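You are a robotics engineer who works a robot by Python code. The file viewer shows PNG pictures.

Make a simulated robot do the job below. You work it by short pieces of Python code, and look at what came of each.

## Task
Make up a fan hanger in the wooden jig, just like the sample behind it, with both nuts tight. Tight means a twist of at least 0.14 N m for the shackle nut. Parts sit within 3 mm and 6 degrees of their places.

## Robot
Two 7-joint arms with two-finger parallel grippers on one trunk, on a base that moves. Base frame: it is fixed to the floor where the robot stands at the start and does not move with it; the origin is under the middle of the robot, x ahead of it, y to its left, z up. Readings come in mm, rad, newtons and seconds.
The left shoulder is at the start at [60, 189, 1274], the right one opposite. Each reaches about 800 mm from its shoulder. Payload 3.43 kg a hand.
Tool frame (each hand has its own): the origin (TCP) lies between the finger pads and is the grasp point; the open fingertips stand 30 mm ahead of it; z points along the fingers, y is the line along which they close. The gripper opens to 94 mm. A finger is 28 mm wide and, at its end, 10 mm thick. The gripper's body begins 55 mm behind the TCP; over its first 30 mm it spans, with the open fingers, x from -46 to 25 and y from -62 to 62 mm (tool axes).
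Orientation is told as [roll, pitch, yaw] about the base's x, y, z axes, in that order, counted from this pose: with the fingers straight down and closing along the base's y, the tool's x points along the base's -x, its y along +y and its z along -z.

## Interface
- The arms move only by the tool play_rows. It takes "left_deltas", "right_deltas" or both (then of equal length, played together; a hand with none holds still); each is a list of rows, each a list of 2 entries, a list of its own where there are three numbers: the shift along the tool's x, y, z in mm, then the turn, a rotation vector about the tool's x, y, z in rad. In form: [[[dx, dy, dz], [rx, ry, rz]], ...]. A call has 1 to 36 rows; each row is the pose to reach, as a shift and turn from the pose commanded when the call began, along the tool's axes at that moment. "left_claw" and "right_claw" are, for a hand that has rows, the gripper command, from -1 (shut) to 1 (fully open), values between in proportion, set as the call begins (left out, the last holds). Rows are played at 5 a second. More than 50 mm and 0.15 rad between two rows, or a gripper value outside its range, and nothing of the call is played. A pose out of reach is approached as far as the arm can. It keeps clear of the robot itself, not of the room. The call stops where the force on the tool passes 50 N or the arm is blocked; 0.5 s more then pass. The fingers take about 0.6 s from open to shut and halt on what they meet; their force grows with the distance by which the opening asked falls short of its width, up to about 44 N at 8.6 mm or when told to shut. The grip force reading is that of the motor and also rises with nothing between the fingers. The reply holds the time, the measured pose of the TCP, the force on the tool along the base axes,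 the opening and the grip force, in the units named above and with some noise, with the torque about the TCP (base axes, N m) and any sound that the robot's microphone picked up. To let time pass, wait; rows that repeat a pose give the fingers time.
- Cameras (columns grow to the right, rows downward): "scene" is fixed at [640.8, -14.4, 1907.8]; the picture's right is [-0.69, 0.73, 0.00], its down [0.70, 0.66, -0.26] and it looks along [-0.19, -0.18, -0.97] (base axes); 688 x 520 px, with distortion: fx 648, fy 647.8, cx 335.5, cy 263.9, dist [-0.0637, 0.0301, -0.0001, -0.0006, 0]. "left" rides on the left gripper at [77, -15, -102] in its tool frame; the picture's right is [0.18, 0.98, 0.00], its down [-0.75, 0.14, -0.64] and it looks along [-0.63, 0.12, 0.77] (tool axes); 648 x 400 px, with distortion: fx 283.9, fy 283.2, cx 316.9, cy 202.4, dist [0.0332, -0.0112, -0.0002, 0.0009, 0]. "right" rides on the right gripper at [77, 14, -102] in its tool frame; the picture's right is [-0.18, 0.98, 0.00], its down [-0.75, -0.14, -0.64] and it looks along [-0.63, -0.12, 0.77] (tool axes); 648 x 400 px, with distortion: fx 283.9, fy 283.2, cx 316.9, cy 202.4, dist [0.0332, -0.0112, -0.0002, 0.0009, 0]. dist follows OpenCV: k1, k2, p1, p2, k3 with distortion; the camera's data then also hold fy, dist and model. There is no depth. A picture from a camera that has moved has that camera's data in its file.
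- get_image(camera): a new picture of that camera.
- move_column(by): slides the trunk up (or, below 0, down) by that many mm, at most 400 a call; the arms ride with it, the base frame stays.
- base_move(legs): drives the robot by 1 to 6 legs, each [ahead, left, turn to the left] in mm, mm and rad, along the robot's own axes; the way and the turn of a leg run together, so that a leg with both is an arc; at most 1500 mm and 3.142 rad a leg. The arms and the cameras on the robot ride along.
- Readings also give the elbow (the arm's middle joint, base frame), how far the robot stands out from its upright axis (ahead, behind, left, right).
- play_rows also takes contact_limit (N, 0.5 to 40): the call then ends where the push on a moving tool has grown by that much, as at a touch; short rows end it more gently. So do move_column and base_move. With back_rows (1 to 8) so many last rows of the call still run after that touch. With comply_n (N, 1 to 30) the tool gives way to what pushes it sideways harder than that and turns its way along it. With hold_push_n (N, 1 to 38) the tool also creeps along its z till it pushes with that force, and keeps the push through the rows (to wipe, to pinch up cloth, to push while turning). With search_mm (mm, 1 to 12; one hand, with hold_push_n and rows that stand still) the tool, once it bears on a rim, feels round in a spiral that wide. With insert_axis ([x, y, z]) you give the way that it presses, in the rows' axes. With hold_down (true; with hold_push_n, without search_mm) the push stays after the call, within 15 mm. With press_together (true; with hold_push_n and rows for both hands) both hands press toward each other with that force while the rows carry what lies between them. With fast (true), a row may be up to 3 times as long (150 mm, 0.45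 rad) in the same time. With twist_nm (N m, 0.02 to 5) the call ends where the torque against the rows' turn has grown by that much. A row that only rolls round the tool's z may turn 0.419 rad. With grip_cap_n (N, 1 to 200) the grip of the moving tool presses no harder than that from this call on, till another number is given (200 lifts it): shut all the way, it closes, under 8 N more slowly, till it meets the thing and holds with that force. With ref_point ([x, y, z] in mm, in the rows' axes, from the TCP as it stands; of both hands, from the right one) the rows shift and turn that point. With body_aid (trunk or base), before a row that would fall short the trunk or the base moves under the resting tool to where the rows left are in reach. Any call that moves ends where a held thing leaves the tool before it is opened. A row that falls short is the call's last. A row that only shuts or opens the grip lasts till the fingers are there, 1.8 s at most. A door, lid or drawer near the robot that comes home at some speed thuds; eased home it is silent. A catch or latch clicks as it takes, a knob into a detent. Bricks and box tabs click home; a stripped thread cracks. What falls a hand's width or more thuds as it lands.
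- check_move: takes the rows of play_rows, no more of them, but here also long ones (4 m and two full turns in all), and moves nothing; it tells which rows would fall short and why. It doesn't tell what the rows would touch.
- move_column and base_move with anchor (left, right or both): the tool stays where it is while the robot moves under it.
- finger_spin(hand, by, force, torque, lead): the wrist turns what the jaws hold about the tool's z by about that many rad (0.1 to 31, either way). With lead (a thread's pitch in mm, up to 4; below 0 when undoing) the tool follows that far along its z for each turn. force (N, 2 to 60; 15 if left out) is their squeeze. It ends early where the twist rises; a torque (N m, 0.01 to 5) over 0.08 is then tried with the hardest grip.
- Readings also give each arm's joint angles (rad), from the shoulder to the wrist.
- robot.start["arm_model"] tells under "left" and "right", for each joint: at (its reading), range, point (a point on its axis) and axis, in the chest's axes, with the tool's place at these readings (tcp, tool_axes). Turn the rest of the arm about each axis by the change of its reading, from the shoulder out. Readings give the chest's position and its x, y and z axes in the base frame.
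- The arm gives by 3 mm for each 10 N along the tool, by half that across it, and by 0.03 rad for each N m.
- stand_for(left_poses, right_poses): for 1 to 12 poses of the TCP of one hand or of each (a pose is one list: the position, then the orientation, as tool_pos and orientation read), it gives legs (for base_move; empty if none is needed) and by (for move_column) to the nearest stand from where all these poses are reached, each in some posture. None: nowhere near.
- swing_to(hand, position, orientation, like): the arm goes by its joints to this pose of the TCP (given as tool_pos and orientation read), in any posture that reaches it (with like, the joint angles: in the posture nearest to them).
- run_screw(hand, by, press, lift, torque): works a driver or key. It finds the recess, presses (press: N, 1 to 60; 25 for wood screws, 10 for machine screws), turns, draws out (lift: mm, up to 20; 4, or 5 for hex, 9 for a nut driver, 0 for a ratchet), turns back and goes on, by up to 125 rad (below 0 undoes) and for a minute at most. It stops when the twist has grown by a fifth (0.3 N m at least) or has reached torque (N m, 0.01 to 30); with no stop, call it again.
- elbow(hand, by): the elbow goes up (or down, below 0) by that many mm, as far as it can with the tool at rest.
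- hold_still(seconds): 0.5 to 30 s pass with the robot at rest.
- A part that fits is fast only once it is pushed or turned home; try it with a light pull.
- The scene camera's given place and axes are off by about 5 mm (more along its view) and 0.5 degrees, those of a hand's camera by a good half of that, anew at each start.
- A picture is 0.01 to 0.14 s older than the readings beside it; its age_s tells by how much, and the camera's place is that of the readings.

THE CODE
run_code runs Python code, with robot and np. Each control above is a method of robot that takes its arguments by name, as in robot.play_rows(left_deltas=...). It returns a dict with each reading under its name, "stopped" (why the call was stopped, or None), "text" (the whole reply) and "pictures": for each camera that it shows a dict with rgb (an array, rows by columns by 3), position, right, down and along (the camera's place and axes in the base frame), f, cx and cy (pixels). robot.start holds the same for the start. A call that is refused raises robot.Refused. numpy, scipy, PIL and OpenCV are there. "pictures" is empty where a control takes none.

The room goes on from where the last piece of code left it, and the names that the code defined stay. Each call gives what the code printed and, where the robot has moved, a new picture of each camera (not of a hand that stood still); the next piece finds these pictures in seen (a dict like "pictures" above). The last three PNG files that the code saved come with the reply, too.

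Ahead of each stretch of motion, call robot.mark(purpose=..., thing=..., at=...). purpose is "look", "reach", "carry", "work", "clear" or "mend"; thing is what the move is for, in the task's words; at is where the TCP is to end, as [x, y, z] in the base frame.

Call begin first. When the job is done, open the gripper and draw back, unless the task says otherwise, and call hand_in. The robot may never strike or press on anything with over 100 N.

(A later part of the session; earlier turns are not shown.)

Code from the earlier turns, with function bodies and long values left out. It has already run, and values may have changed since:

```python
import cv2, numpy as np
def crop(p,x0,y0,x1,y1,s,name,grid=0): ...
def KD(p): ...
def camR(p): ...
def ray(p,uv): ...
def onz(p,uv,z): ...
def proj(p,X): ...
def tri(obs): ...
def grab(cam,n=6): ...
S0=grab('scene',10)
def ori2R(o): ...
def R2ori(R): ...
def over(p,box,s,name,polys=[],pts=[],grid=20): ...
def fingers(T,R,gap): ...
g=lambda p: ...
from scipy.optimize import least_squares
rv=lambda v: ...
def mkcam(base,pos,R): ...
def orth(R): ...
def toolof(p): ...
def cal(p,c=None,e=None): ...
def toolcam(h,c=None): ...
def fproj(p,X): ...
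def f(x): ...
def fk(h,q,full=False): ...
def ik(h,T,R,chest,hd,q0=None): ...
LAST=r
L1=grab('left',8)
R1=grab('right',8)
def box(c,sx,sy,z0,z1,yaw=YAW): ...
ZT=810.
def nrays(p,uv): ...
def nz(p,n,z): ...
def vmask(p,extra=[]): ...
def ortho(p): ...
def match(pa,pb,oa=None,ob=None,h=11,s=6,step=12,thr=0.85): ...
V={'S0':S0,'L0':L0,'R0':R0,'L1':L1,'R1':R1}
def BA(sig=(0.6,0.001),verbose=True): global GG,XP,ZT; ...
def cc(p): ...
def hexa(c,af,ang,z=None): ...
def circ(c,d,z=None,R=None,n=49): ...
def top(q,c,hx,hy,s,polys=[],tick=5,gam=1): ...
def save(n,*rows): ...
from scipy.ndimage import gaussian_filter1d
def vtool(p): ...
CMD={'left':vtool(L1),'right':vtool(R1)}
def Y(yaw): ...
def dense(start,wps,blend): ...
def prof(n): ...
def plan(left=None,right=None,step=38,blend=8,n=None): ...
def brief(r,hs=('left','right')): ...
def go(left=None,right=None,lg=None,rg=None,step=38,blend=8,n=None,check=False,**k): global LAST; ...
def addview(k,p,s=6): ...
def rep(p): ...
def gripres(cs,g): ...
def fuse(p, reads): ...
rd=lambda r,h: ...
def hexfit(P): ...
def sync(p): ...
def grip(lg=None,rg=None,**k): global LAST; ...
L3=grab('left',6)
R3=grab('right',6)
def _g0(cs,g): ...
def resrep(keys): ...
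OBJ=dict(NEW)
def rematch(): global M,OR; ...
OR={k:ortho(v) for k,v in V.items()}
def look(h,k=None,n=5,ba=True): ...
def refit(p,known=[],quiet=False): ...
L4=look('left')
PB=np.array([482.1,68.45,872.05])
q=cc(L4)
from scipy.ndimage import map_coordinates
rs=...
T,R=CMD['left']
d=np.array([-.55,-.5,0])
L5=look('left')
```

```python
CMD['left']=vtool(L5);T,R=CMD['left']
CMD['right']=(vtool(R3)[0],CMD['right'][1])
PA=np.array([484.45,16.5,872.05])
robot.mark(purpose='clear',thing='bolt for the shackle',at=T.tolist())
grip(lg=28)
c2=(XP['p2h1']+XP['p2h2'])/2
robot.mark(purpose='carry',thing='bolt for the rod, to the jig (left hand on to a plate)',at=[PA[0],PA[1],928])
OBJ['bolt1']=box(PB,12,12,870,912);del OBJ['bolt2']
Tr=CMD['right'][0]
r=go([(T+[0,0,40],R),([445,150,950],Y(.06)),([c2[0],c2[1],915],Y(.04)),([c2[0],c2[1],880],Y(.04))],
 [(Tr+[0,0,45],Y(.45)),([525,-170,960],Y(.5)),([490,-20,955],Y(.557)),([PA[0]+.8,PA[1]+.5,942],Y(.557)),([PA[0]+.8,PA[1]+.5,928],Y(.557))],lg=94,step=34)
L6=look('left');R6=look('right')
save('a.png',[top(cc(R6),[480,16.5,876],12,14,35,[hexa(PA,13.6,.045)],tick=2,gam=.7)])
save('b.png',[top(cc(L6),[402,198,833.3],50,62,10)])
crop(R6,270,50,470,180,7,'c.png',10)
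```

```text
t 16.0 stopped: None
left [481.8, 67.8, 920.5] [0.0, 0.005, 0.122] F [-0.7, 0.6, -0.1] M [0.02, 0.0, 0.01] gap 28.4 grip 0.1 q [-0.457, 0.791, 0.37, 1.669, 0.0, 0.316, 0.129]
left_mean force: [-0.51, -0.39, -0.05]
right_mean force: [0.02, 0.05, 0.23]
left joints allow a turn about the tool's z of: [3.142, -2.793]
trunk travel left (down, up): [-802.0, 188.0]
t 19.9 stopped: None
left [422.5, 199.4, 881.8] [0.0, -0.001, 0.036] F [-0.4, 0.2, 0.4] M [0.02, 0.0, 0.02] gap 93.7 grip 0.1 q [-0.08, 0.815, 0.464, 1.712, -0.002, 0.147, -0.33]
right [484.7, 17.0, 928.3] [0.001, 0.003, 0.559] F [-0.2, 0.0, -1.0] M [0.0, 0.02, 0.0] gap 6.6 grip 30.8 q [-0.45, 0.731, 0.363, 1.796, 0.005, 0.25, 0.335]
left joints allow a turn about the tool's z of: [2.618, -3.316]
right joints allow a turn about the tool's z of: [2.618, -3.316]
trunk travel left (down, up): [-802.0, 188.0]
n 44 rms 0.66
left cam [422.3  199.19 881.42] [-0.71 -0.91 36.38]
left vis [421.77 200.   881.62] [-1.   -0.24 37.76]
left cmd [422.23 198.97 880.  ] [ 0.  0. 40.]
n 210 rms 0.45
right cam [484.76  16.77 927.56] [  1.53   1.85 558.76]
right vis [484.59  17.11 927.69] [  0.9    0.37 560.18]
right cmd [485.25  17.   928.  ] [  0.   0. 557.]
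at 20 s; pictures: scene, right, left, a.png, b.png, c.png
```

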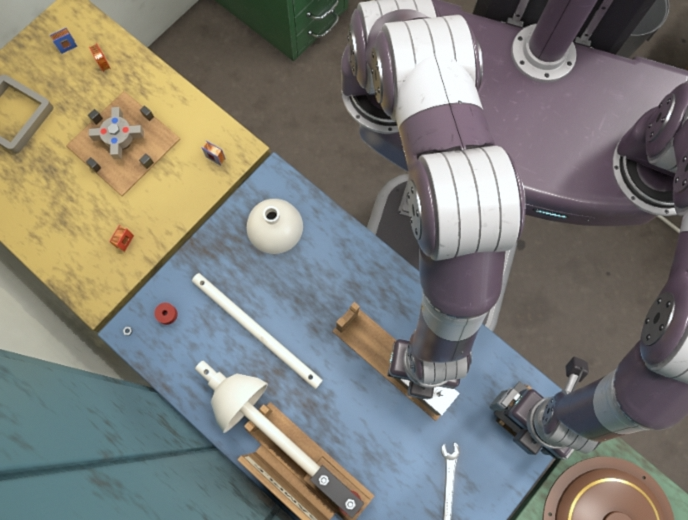

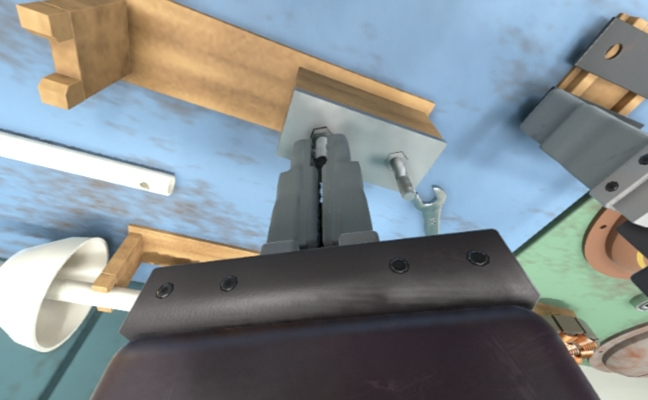

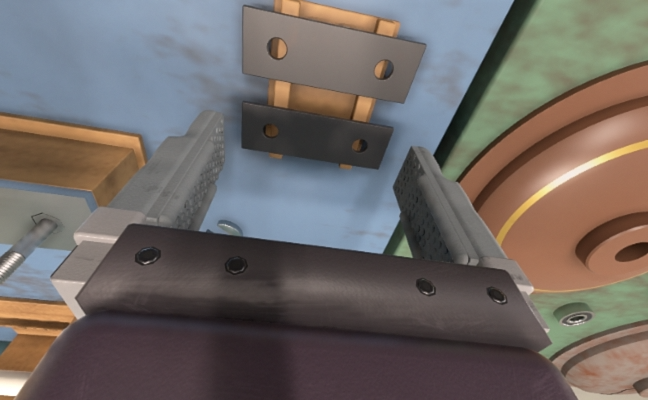

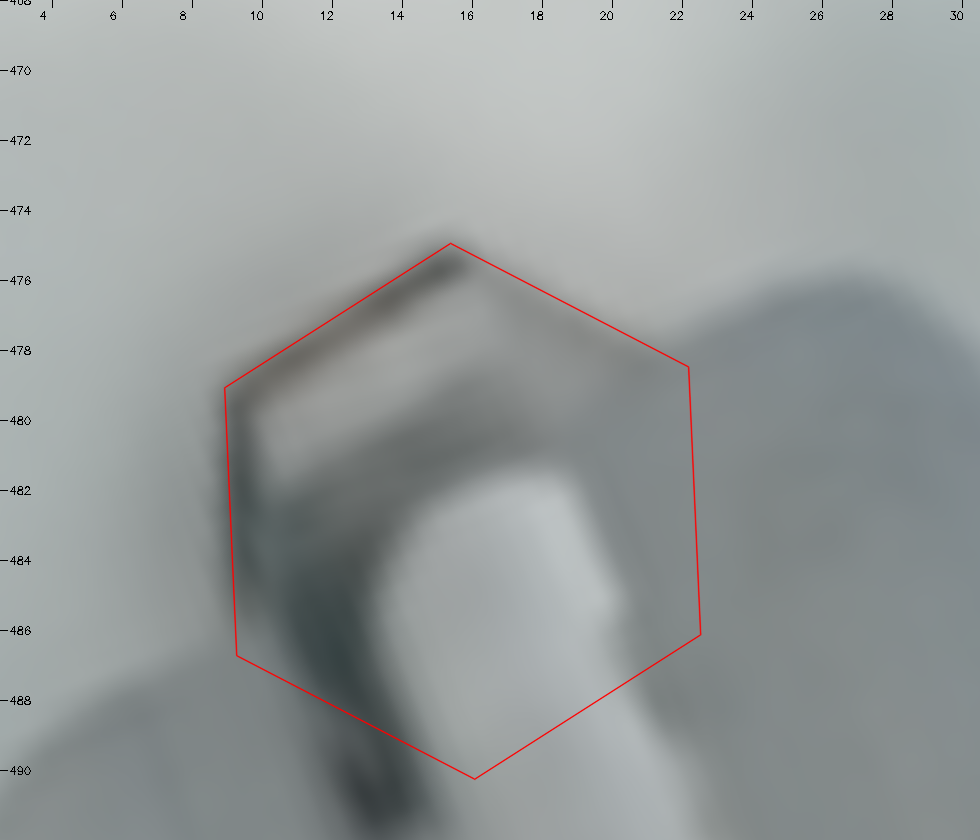

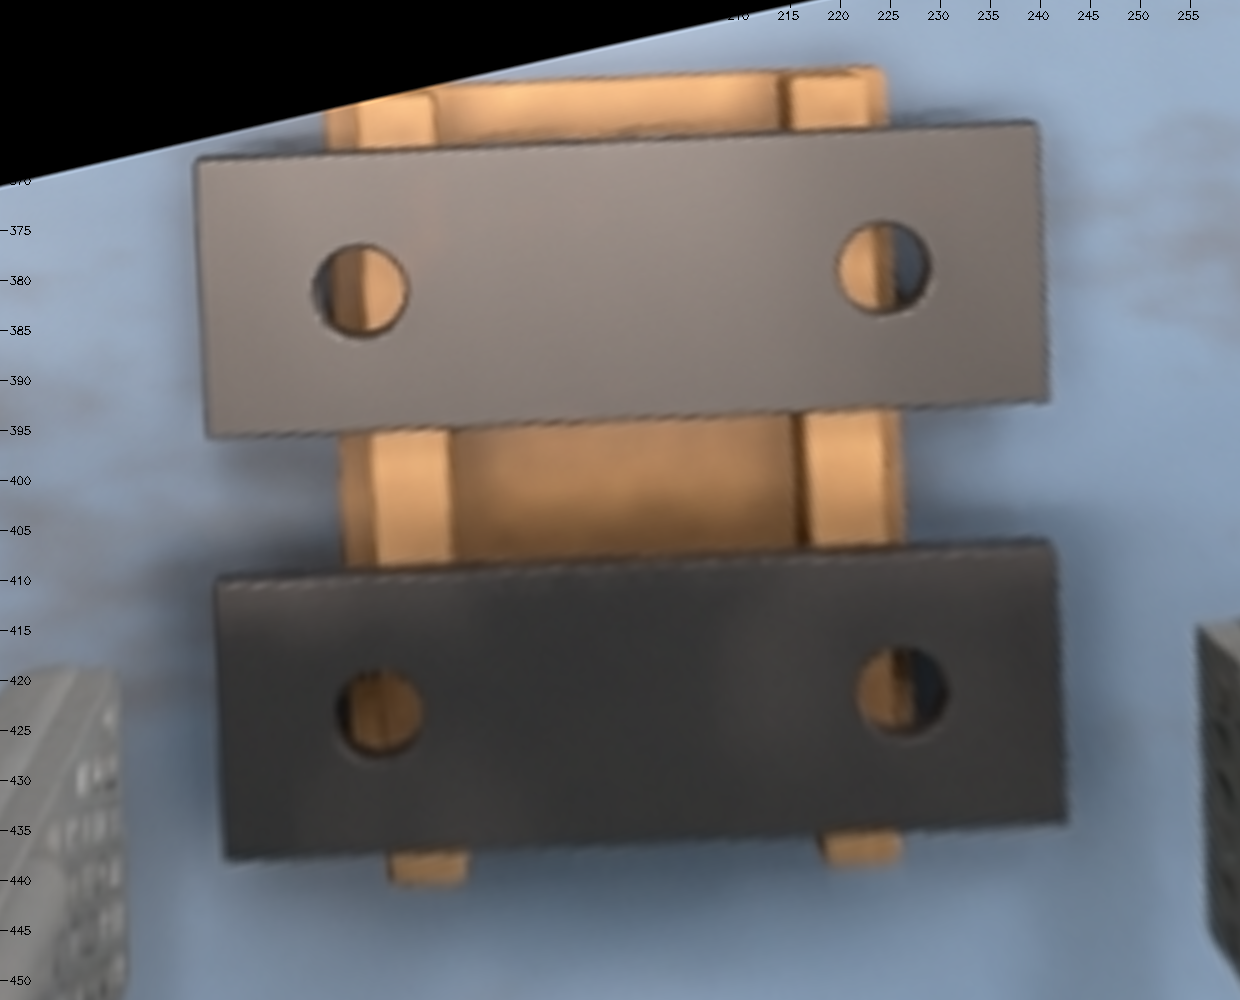

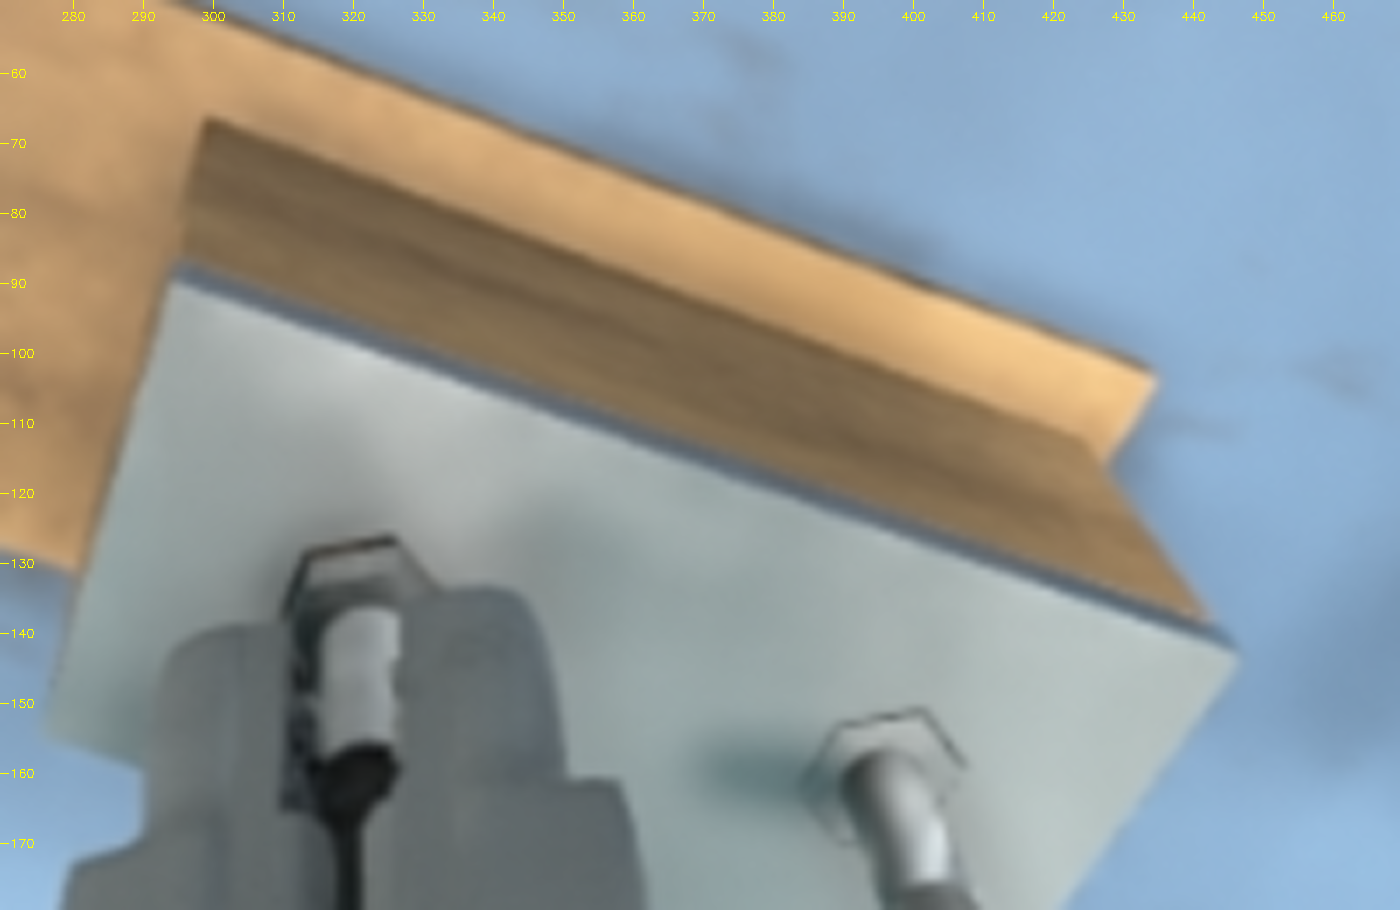

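```python
CMD['right']=vtool(R6);T,R=CMD['right']
d=np.array([.85,.05,0])
robot.mark(purpose='carry',thing='bolt for the rod, into its pocket',at=(T+d+[0,0,-8.5]).tolist())
r=go(right=[(T+d+[0,0,-.8],R),(T+d+[0,0,-9],R)],step=1.8,blend=.2,contact_limit=5)
R7=look('right');save('a.png',[top(cc(R7),[481,16.5,872.05],10,12,40,[hexa(PA,13.6,.045)],tick=1,gam=.7)])
```

```text
t 21.5 stopped: None
right [486.0, 17.3, 918.5] [0.001, 0.003, 0.559] F [-0.6, -0.5, 1.8] M [-0.03, 0.02, 0.02] gap 6.6 grip 31.3 q [-0.447, 0.759, 0.368, 1.775, 0.005, 0.241, 0.332]
right joints allow a turn about the tool's z of: [2.618, -3.316]
trunk travel left (down, up): [-802.0, 188.0]
n 209 rms 0.45
right cam [485.78  17.15 918.59] [  1.74   2.66 558.79]
right vis [486.16  17.4  918.96] [  1.33   1.57 560.31]
right cmd [485.44  17.16 918.69] [  0.9    0.37 560.18]
at 22 s; pictures: scene, right, a.png
```

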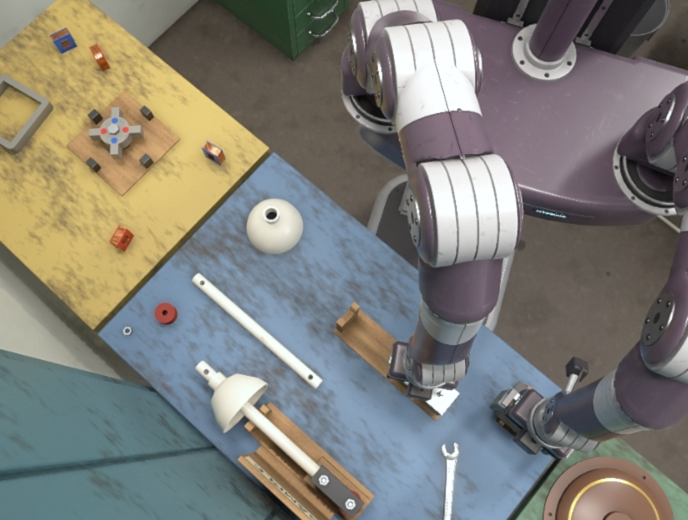

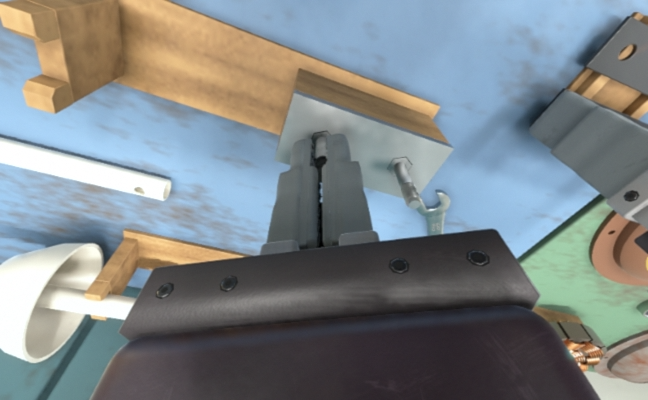

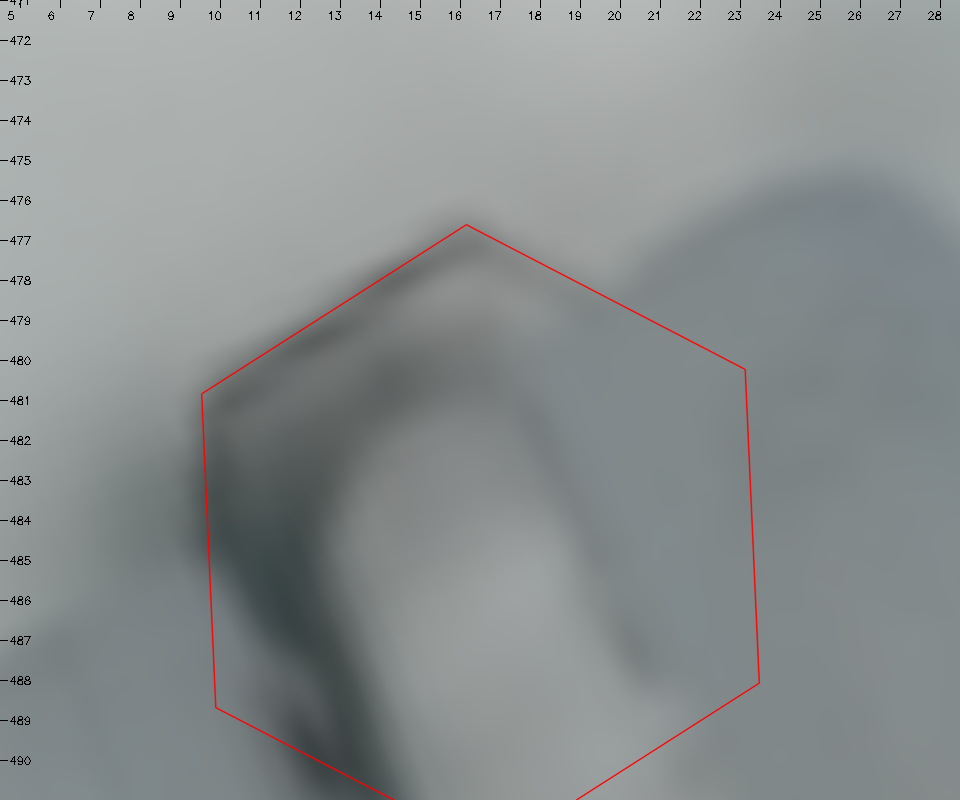

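```python
tc=toolcam('right')
def onx(p,uv,x):
    o,d=ray(p,uv);return o+d*(x-o[0])/d[0]
for uv in[(497,230),(153,267),(538,295),(121,330),(545,322),(122,348),(595,398),(92,398)]:print(uv,onx(tc,uv,24.5))
ra=np.array([601.1,-100.5,827.]);rb=np.array([614.1,-344.5,827.])
def cylsil(q,a,b,r):
    u=(b-a)/np.linalg.norm(b-a);v=q['position']-a;v=v-u*(v@u);D=np.linalg.norm(v);v/=D;w=np.cross(u,v);c=r/D;s=np.sqrt(1-c*c)
    return [np.array([a+(b-a)*t+r*(c*v+sg*s*w) for t in np.linspace(0,1,30)]) for sg in(1,-1)]
u=(ra-rb)/np.linalg.norm(ra-rb)
def rodov(q):return cylsil(q,ra+20*u,rb-20*u,9)+[circ(ra,9,835),circ(rb,9,835)]
save('a.png',[top(cc(p),[602,-110,835],20,35,9,rodov(cc(p))) for p in(S0,L1)],[top(cc(p),[602,-110,835],20,35,9,rodov(cc(p))) for p in(R6,L3)],[top(cc(p),[614,-335,835],20,35,9,rodov(cc(p))) for p in(S0,R1)])
```

```text
(497, 230) [ 24.5   46.69 -56.4 ]
(153, 267) [ 24.5  -46.36 -55.4 ]
(538, 295) [ 24.5   46.14 -74.21]
(121, 330) [ 24.5  -45.53 -73.77]
(545, 322) [ 24.5   44.37 -79.59]
(122, 348) [ 24.5  -42.72 -78.1 ]
(595, 398) [ 24.5   44.6  -91.52]
(92, 398) [ 24.5  -43.67 -87.58]
at 22 s; pictures: a.png
```

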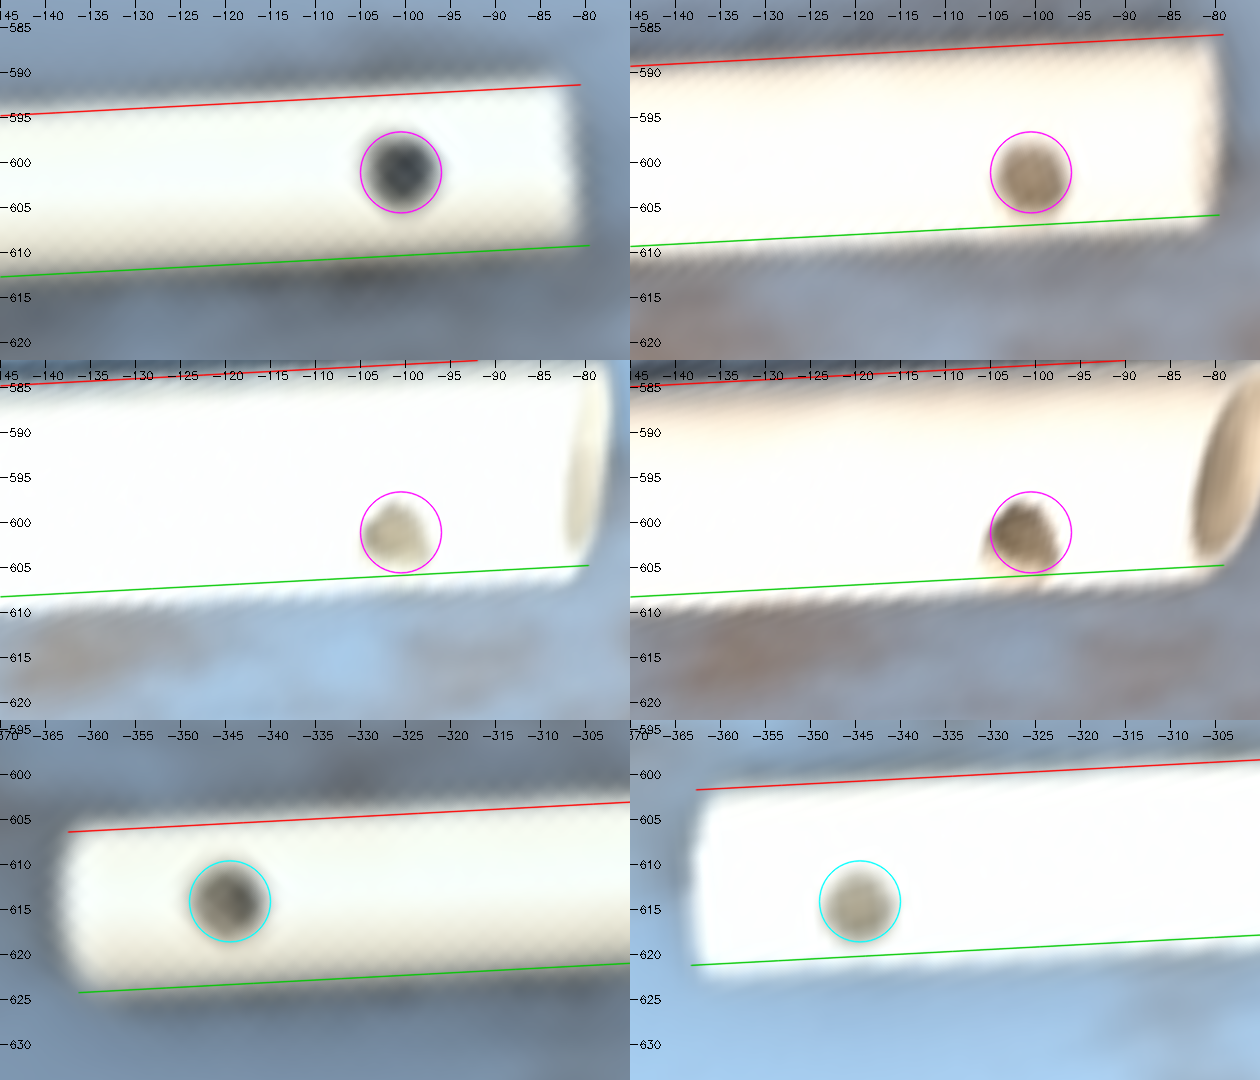

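```python
CMD['right']=vtool(R7);CMD['left']=vtool(L6);Tr,Rr=CMD['right']
robot.mark(purpose='reach',thing='lower plate (right hand lets the bolt go)',at=[422.2,200.1,859])
go([([422.2,200.1,859],Y(.044))],[(Tr,Rr)],rg=34,step=12)
L7=look('left')
r=grip(lg=0,grip_cap_n=20)
L8=look('left')
OBJ['bolt2']=box(PA,12,12,870,912)
CJ=(PA+PB)/2
if 78<r['left_finger_gap']<86:
    robot.mark(purpose='carry',thing='lower plate, onto the bolts (right hand on to the rod)',at=[CJ[0],CJ[1],943])
    G=ra-52*u
    r=go([([422.2,200.1,915],Y(.044)),([445,150,958],Y(.044)),([CJ[0],CJ[1],960],Y(.045)),([CJ[0],CJ[1],943],Y(.045))],
     [(Tr+[0,0,42],Rr),([570,-120,960],Y(1.45)),([G[0],G[1],925],Y(1.624)),([G[0],G[1],878],Y(1.624))],step=34)
    L9=look('left');R9=look('right')
    crop(L9,210,90,430,220,6,'a.png',10)
    crop(R9,230,60,410,260,5,'b.png',10)
```

```text
t 22.4 stopped: None
left [422.7, 199.8, 857.6] [0.0, -0.001, 0.036] F [0.5, 0.6, 0.7] M [0.04, -0.03, -0.01] gap 93.7 grip 0.0 q [-0.08, 0.881, 0.475, 1.665, -0.002, 0.119, -0.33]
right [486.9, 17.9, 918.2] [-0.001, 0.005, 0.559] F [0.9, 0.3, 0.0] M [-0.01, -0.01, 0.01] gap 33.6 grip 0.0 q [-0.447, 0.761, 0.368, 1.773, 0.005, 0.239, 0.332]
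left joints allow a turn about the tool's z of: [2.618, -3.316]
right joints allow a turn about the tool's z of: [2.618, -3.316]
trunk travel left (down, up): [-802.0, 188.0]
n 39 rms 0.41
left cam [422.34 199.15 858.2 ] [-0.58 -1.22 36.28]
left vis [421.68 199.64 858.58] [-0.55 -1.09 36.21]
left cmd [422.2 200.1 859. ] [ 0.  0. 44.]
t 23.4 stopped: None
left [422.4, 200.1, 857.5] [0.0, -0.001, 0.044] F [0.2, 0.1, 0.3] M [-0.03, -0.02, -0.01] gap 83.3 grip 17.0 q [-0.08, 0.88, 0.476, 1.667, -0.005, 0.115, -0.323]
left_mean force: [0.02, -0.17, -0.08]
right_mean force: [0.07, 0.07, -0.14]
left joints allow a turn about the tool's z of: [2.618, -3.316]
trunk travel left (down, up): [-802.0, 188.0]
n 41 rms 0.44
left cam [421.75 200.17 857.68] [-0.02 -1.48 43.66]
left vis [421.38 199.82 858.27] [-0.16 -1.06 43.78]
left cmd [422.2 200.1 859. ] [ 0.  0. 44.]
t 27.3 stopped: None
left [483.7, 41.2, 942.1] [0.002, -0.001, 0.044] F [0.3, 0.9, -0.1] M [-0.02, 0.01, -0.02] gap 83.3 grip 17.4 q [-0.525, 0.716, 0.382, 1.681, -0.007, 0.358, 0.124]
right [603.0, -153.4, 877.5] [0.003, 0.002, 1.619] F [-0.7, 0.1, -1.1] M [-0.01, -0.02, 0.02] gap 33.6 grip 0.1 q [0.12, 0.86, 0.417, 1.689, -0.017, 0.176, -1.271]
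left joints allow a turn about the tool's z of: [3.142, -2.793]
right joints allow a turn about the tool's z of: [4.189, -1.745]
trunk travel left (down, up): [-802.0, 188.0]
n 266 rms 0.41
left cam [483.77  42.34 942.66] [ 1.51 -1.87 44.58]
left vis [484.05  42.18 941.96] [ 1.45 -1.72 44.07]
left cmd [483.27  42.48 943.  ] [ 0.  0. 45.]
n 250 rms 0.3
right cam [ 601.98 -153.08  876.69] [   2.79    2.23 1618.66]
right vis [ 603.5  -152.43  876.55] [   1.16    2.89 1618.14]
right cmd [ 603.87 -152.43  878.  ] [   0.    0. 1624.]
at 27 s; pictures: scene, right, left, a.png, b.png
```

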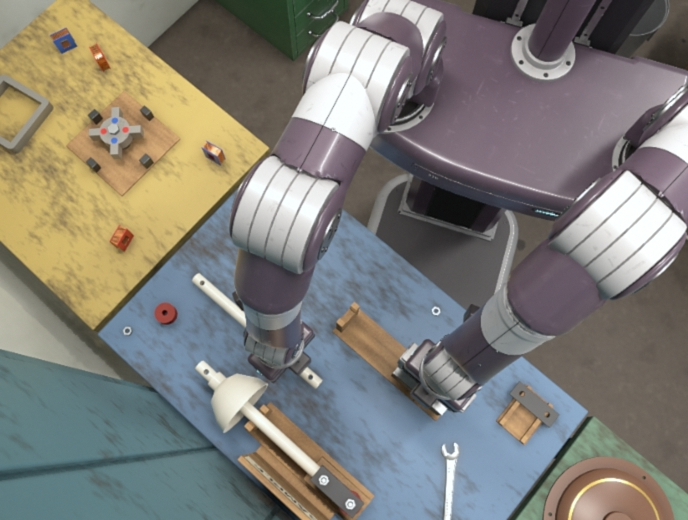

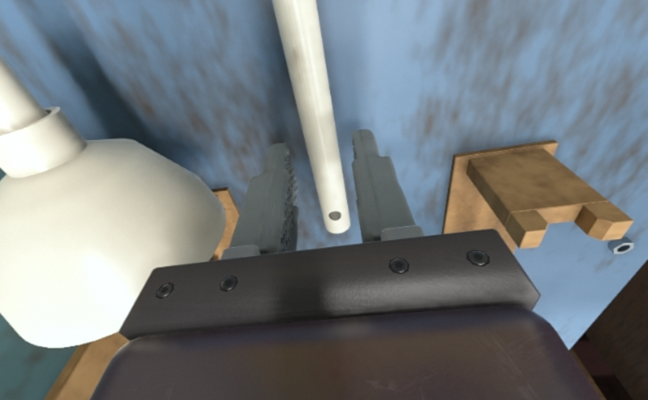

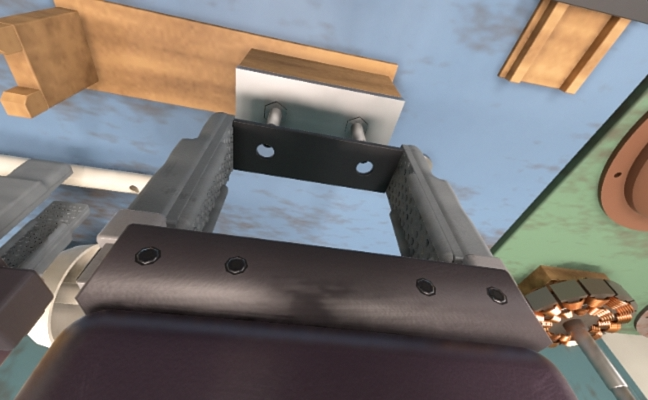

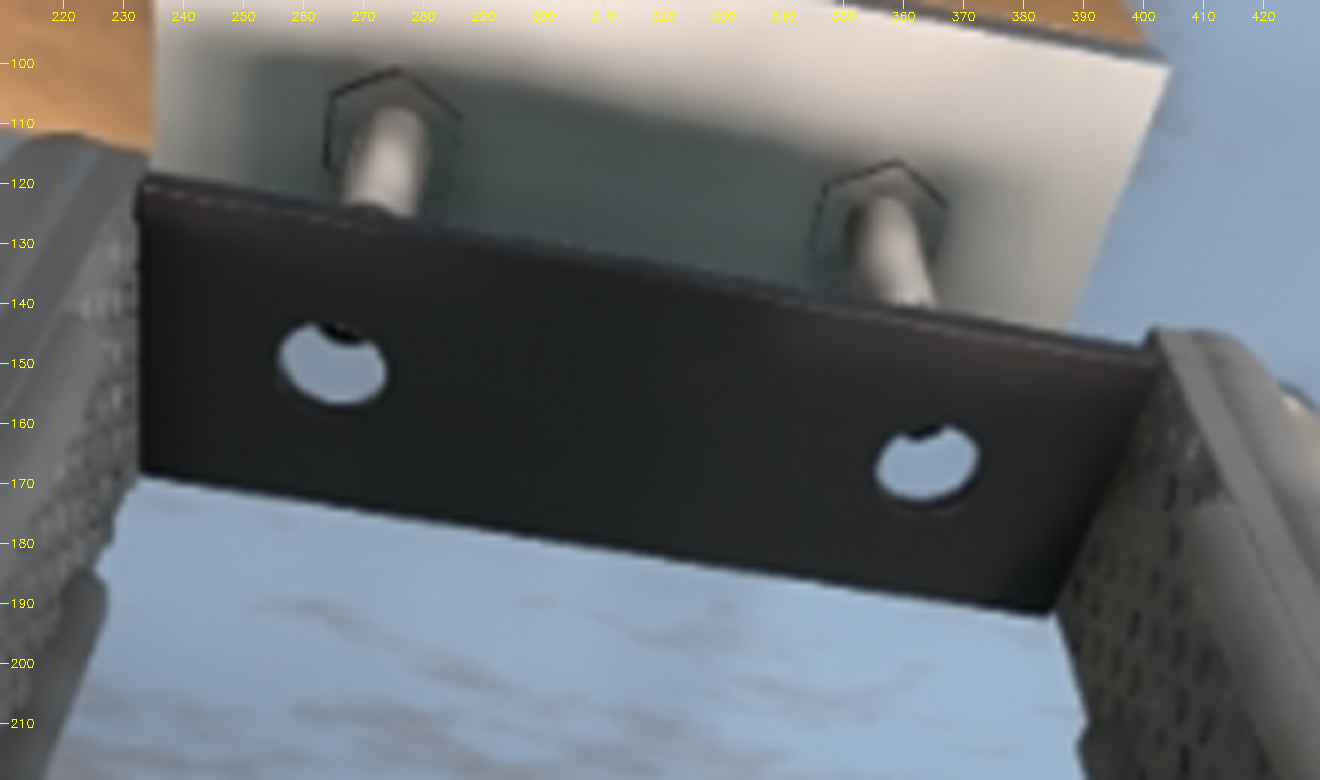

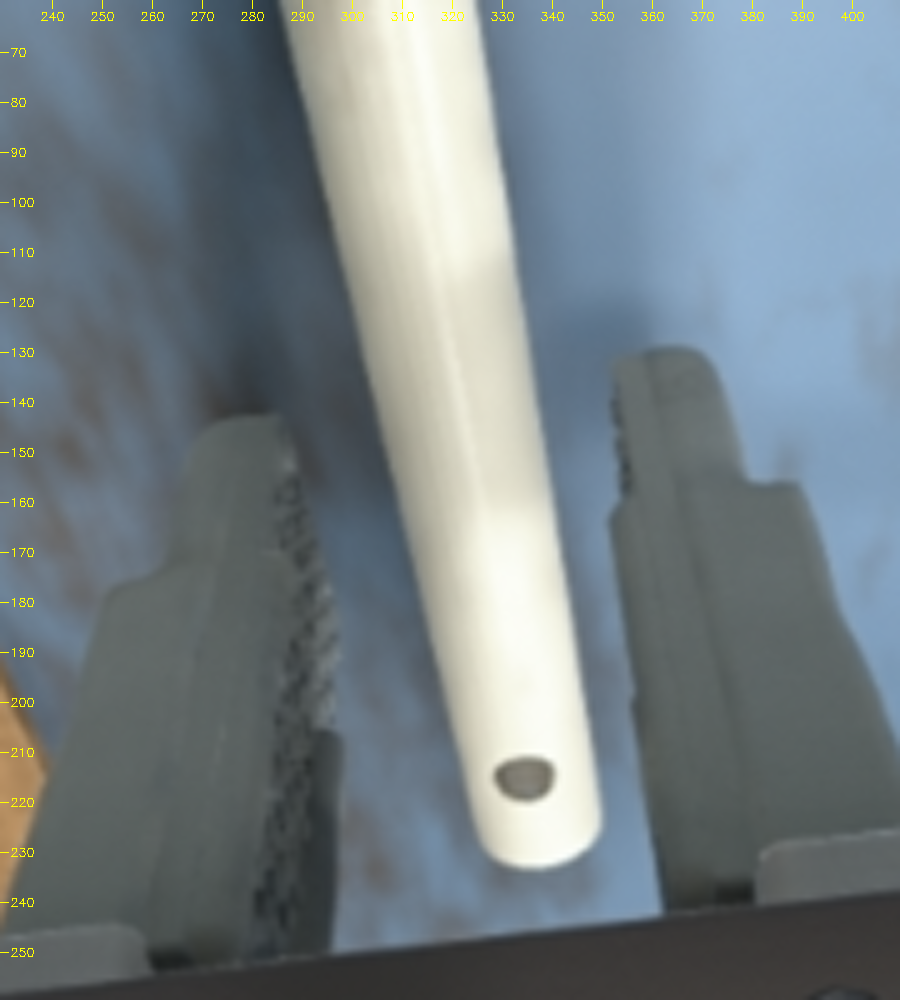

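```python
q=cc(L9)
for z in(914,915,916,917):
    a,b=onz(q,(265,149.9),z),onz(q,(364.1,166.3),z);print(z,a,b,np.linalg.norm(a-b))
print('tips far edge',onz(q,(267,146.8),909.5),onz(q,(362.5,162.8),909.5))
save('a.png',[top(q,[483,42.5,915.5],25,48,14,[circ(PA,9.5,915.5),circ(PB,9.5,915.5),circ(PA,6,909.5),circ(PB,6,909.5),hexa(PA,13.6,.045),hexa(PB,13.6,.045)],gam=.6)])
def edgepts(q,curves,rng=5):
    g=q['rgb'].mean(2);out=[]
    for P in curves:
        uv=fproj(q,P);t=np.gradient(uv,axis=0);t/=np.linalg.norm(t,axis=1)[:,None];nn=np.c_[-t[:,1],t[:,0]];s=np.arange(-rng,rng+.01,.1)
        for a,n in zip(uv,nn):
            if not(6<a[0]<g.shape[1]-6 and 6<a[1]<g.shape[0]-6):continue
            pr=map_coordinates(g,(a+s[:,None]*n)[:,::-1].T,order=1);dd=np.abs(gaussian_filter1d(pr,7,order=1));i=dd.argmax()
            if 3<i<len(s)-4 and dd[i]>.6:out.append(a+s[i]*n)
    return np.array(out)
def rodfit(q,a,b,r=None,z=None):
    E=edgepts(q,cylsil(q,a,b,9.5));d=nrays(q,E)@camR(q).T
    def ab(x):return a+[x[0],0,x[2]],b+[x[1],0,x[3]]
    def f(x):
        A,B=ab(x);n=np.cross(d,B-A);n/=np.linalg.norm(n,axis=1)[:,None]
        out=[(np.abs(n@(A-q['position']))-x[4])/.15]
        if z is not None:out.append([(A[2]-z)/.02,(B[2]-z)/.02])
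        if r is not None:out.append([(x[4]-r)/.002])
        return np.concatenate(out)
    s=least_squares(f,[0,0,0,0,9.5],loss='soft_l1');A,B=ab(s.x)
    print('rod',A,B,'r %.2f yaw %.4f pitch %.4f n %d rms %.2f'%(s.x[4],np.arctan2(-(A-B)[0],(A-B)[1]),(A-B)[2]/np.linalg.norm(A-B),len(E),np.sqrt(np.mean(s.fun**2))));return A,B
ra[2]=rb[2]=827.5
A,B=rodfit(cc(R9),ra+10*u,ra-115*u,z=827.5);print('hole',onz(cc(R9),(334.6,215.1),836.2))
```

```text
914 [486.66  16.09 914.  ] [484.54  69.15 914.  ] 53.10296577532923
915 [486.05  16.16 915.  ] [483.95  68.81 915.  ] 52.692542465230034
916 [485.45  16.23 916.  ] [483.36  68.47 916.  ] 52.28211915513083
917 [484.85  16.3  917.  ] [482.78  68.13 917.  ] 51.87169584503163
tips far edge [487.27  16.6  909.5 ] [485.21  69.06 909.5 ]
rod [600.72 -90.51 827.5 ] [ 607.34 -215.34  827.5 ] r 9.51 yaw 0.0529 pitch -0.0000 n 60 rms 0.42
hole [ 601.26 -100.23  836.2 ]
at 27 s; pictures: a.png
```

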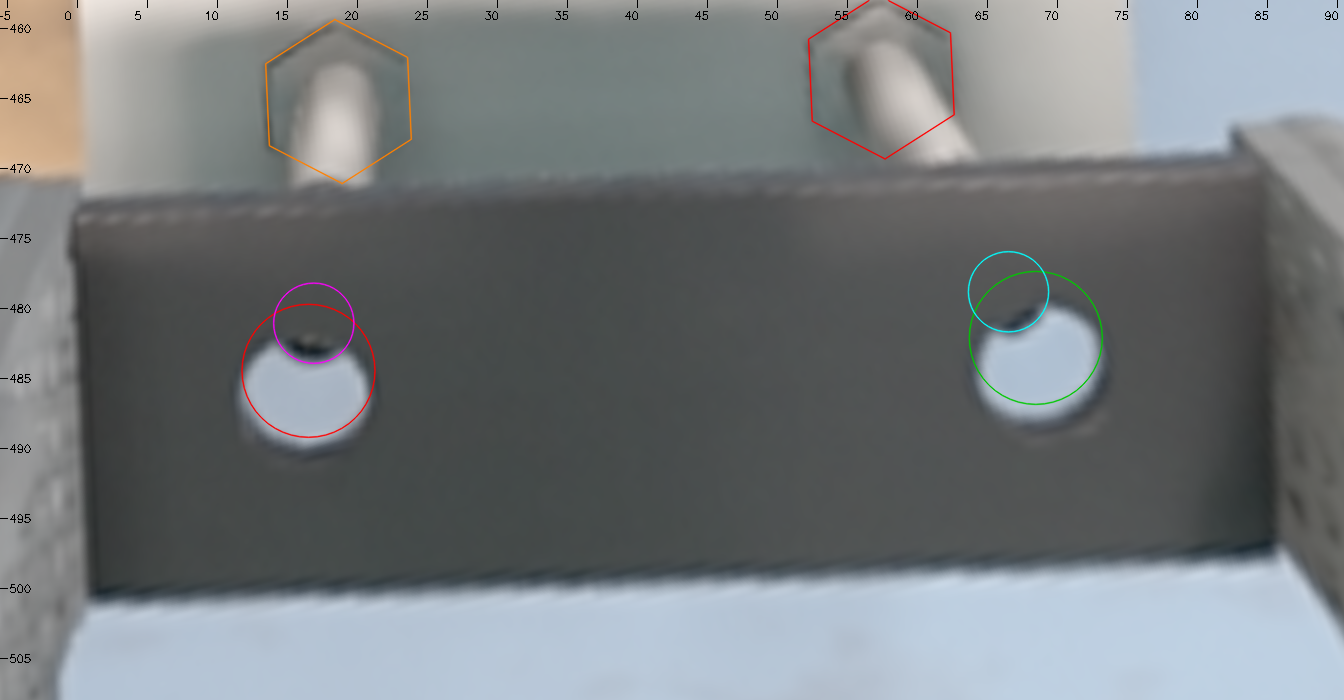

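```python
CMD['left']=(vtool(L9)[0],CMD['left'][1]);T,R=CMD['left'];CMD['right']=(vtool(R9)[0],CMD['right'][1])
d=np.array([-1.0,.1,0]);E=np.r_[(T+d)[:2],902.8]
robot.mark(purpose='carry',thing='lower plate, down the bolts (right hand round the rod)',at=E.tolist())
r=go([(T+d+[0,0,-2.5],R),(E,R)],[([604.0,-152.4,851],Y(1.624))],step=5,blend=.5,contact_limit=5)
L10=look('left');R10=look('right')
A,B=rodfit(cc(R10),ra+10*u,ra-105*u,z=827.5)
crop(L10,210,90,430,220,5,'a.png',10)
```

```text
t 30.2 stopped: stopped in row 10 (left hand): the force on the tool changed by as much as was asked; the commanded pose now lies on the row's line, as far along as the tool got
left [482.4, 41.2, 903.9] [0.002, -0.001, 0.044] F [0.3, 0.3, -1.4] M [0.02, 0.0, 0.01] gap 83.3 grip 17.0 q [-0.527, 0.812, 0.41, 1.623, -0.009, 0.293, 0.127]
right [602.9, -153.8, 852.4] [0.003, 0.002, 1.617] F [0.8, 0.2, 0.3] M [-0.03, 0.0, 0.0] gap 33.6 grip 0.0 q [0.122, 0.932, 0.428, 1.637, -0.021, 0.147, -1.271]
left joints allow a turn about the tool's z of: [3.142, -2.793]
right joints allow a turn about the tool's z of: [4.189, -1.745]
trunk travel left (down, up): [-800.0, 190.0]
stopped in row 10 (left hand): the force on the tool changed by as much as was asked; the commanded pose now lies on the row's line, as far along as the tool got
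n 105 rms 0.47
left cam [482.34  41.95 904.39] [ 2.62 -2.04 44.51]
left vis [482.7   41.51 903.56] [ 1.51 -2.58 43.62]
left cmd [482.4  41.2 903.9] [ 2. -1. 44.]
n 226 rms 0.3
right cam [ 603.11 -153.84  852.44] [   2.76    2.26 1617.37]
right vis [ 603.47 -153.05  852.04] [   2.31    2.26 1618.27]
right cmd [ 602.9 -153.8  852.4] [   3.    2. 1617.]
rod [600.78 -90.51 827.5 ] [ 606.99 -205.35  827.5 ] r 9.54 yaw 0.0540 pitch -0.0000 n 60 rms 0.51
at 30 s; pictures: scene, right, left, a.png
```

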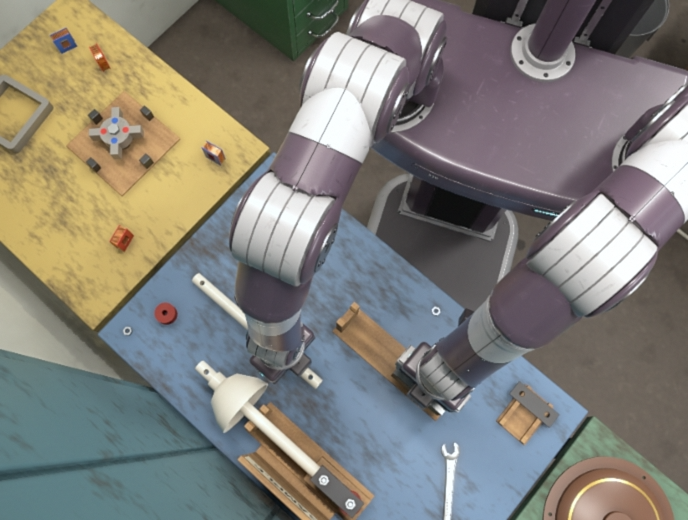

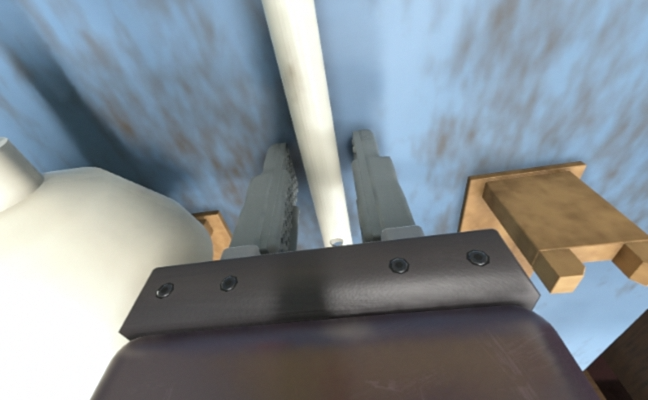

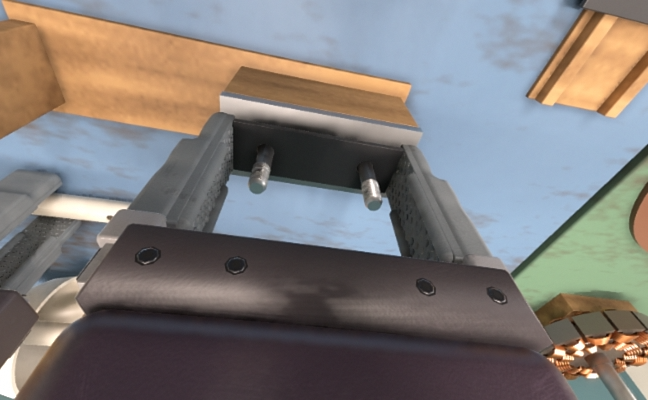

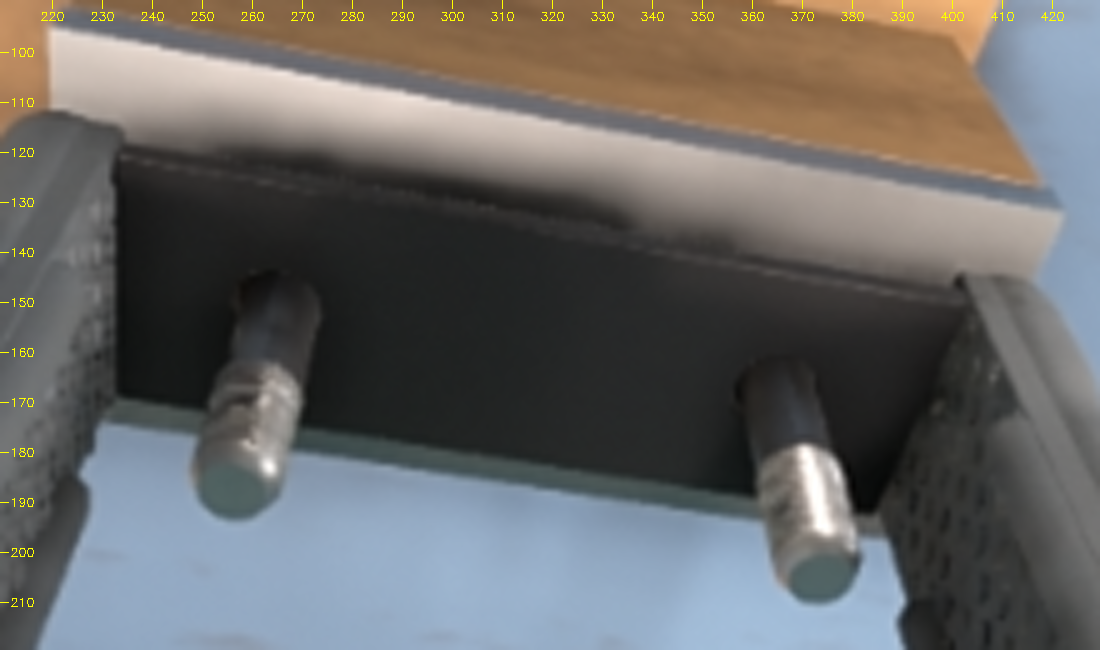

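```python
CMD['left']=vtool(L10);CMD['right']=vtool(R10);T,R=CMD['left'];Tr,Rr=CMD['right']
robot.mark(purpose='clear',thing='lower plate (right hand centres on the rod)',at=T.tolist())
r=go([(T,R)],[(Tr+[.65,0,-.8],rv([0,0,.005])@Rr)],lg=94,n=1)
robot.mark(purpose='reach',thing='rod',at=CMD['right'][0].tolist())
r=grip(rg=0,grip_cap_n=40)
R11=look('right');L11=look('left')
A,B=rodfit(cc(R11),ra-72*u,ra-105*u,z=827.5)
crop(L11,210,90,430,220,5,'a.png',10)
save('b.png',[crop(p,315,220,360,255,14,'b.png',10) for p in(R10,R11)])
```

```text
t 30.7 stopped: None
left [483.5, 42.2, 903.1] [0.002, 0.001, 0.044] F [-0.3, -0.7, -0.6] M [0.0, 0.01, 0.0] gap 94.2 grip 0.0 q [-0.525, 0.813, 0.408, 1.62, -0.009, 0.297, 0.127]
right [603.9, -153.0, 851.0] [0.004, 0.003, 1.625] F [-0.1, 0.1, -0.1] M [0.0, -0.05, 0.01] gap 33.6 grip 0.1 q [0.124, 0.937, 0.426, 1.632, -0.016, 0.15, -1.285]
left joints allow a turn about the tool's z of: [3.142, -2.793]
right joints allow a turn about the tool's z of: [4.189, -1.745]
trunk travel left (down, up): [-800.0, 190.0]
t 31.3 stopped: None
right [602.3, -155.3, 851.5] [-0.002, 0.0, 1.626] F [0.0, 0.4, -0.5] M [-0.15, -0.01, -0.03] gap 18.2 grip 43.6 q [0.127, 0.934, 0.429, 1.637, 0.01, 0.138, -1.312]
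left_mean force: [-0.11, -0.44, -0.12]
right_mean force: [-0.32, -0.02, 0.05]
right joints allow a turn about the tool's z of: [4.189, -1.745]
trunk travel left (down, up): [-800.0, 190.0]
n 241 rms 0.33
right cam [ 602.69 -154.82  850.73] [  -1.63   -0.96 1625.04]
right vis [ 604.06 -153.81  851.07] [  -2.3    -2.03 1626.18]
right cmd [ 604.12 -153.05  851.24] [   2.31    2.26 1623.27]
n 107 rms 0.49
left cam [482.79  42.04 903.81] [ 2.36  0.01 44.15]
left vis [483.23  42.   903.76] [ 1.48 -1.2  43.87]
left cmd [482.7   41.51 903.56] [ 1.51 -2.58 43.62]
rod [ 605.13 -172.4   827.5 ] [ 606.88 -205.35  827.5 ] r 9.61 yaw 0.0530 pitch 0.0000 n 60 rms 0.21
at 31 s; pictures: scene, right, left, a.png, b.png
```

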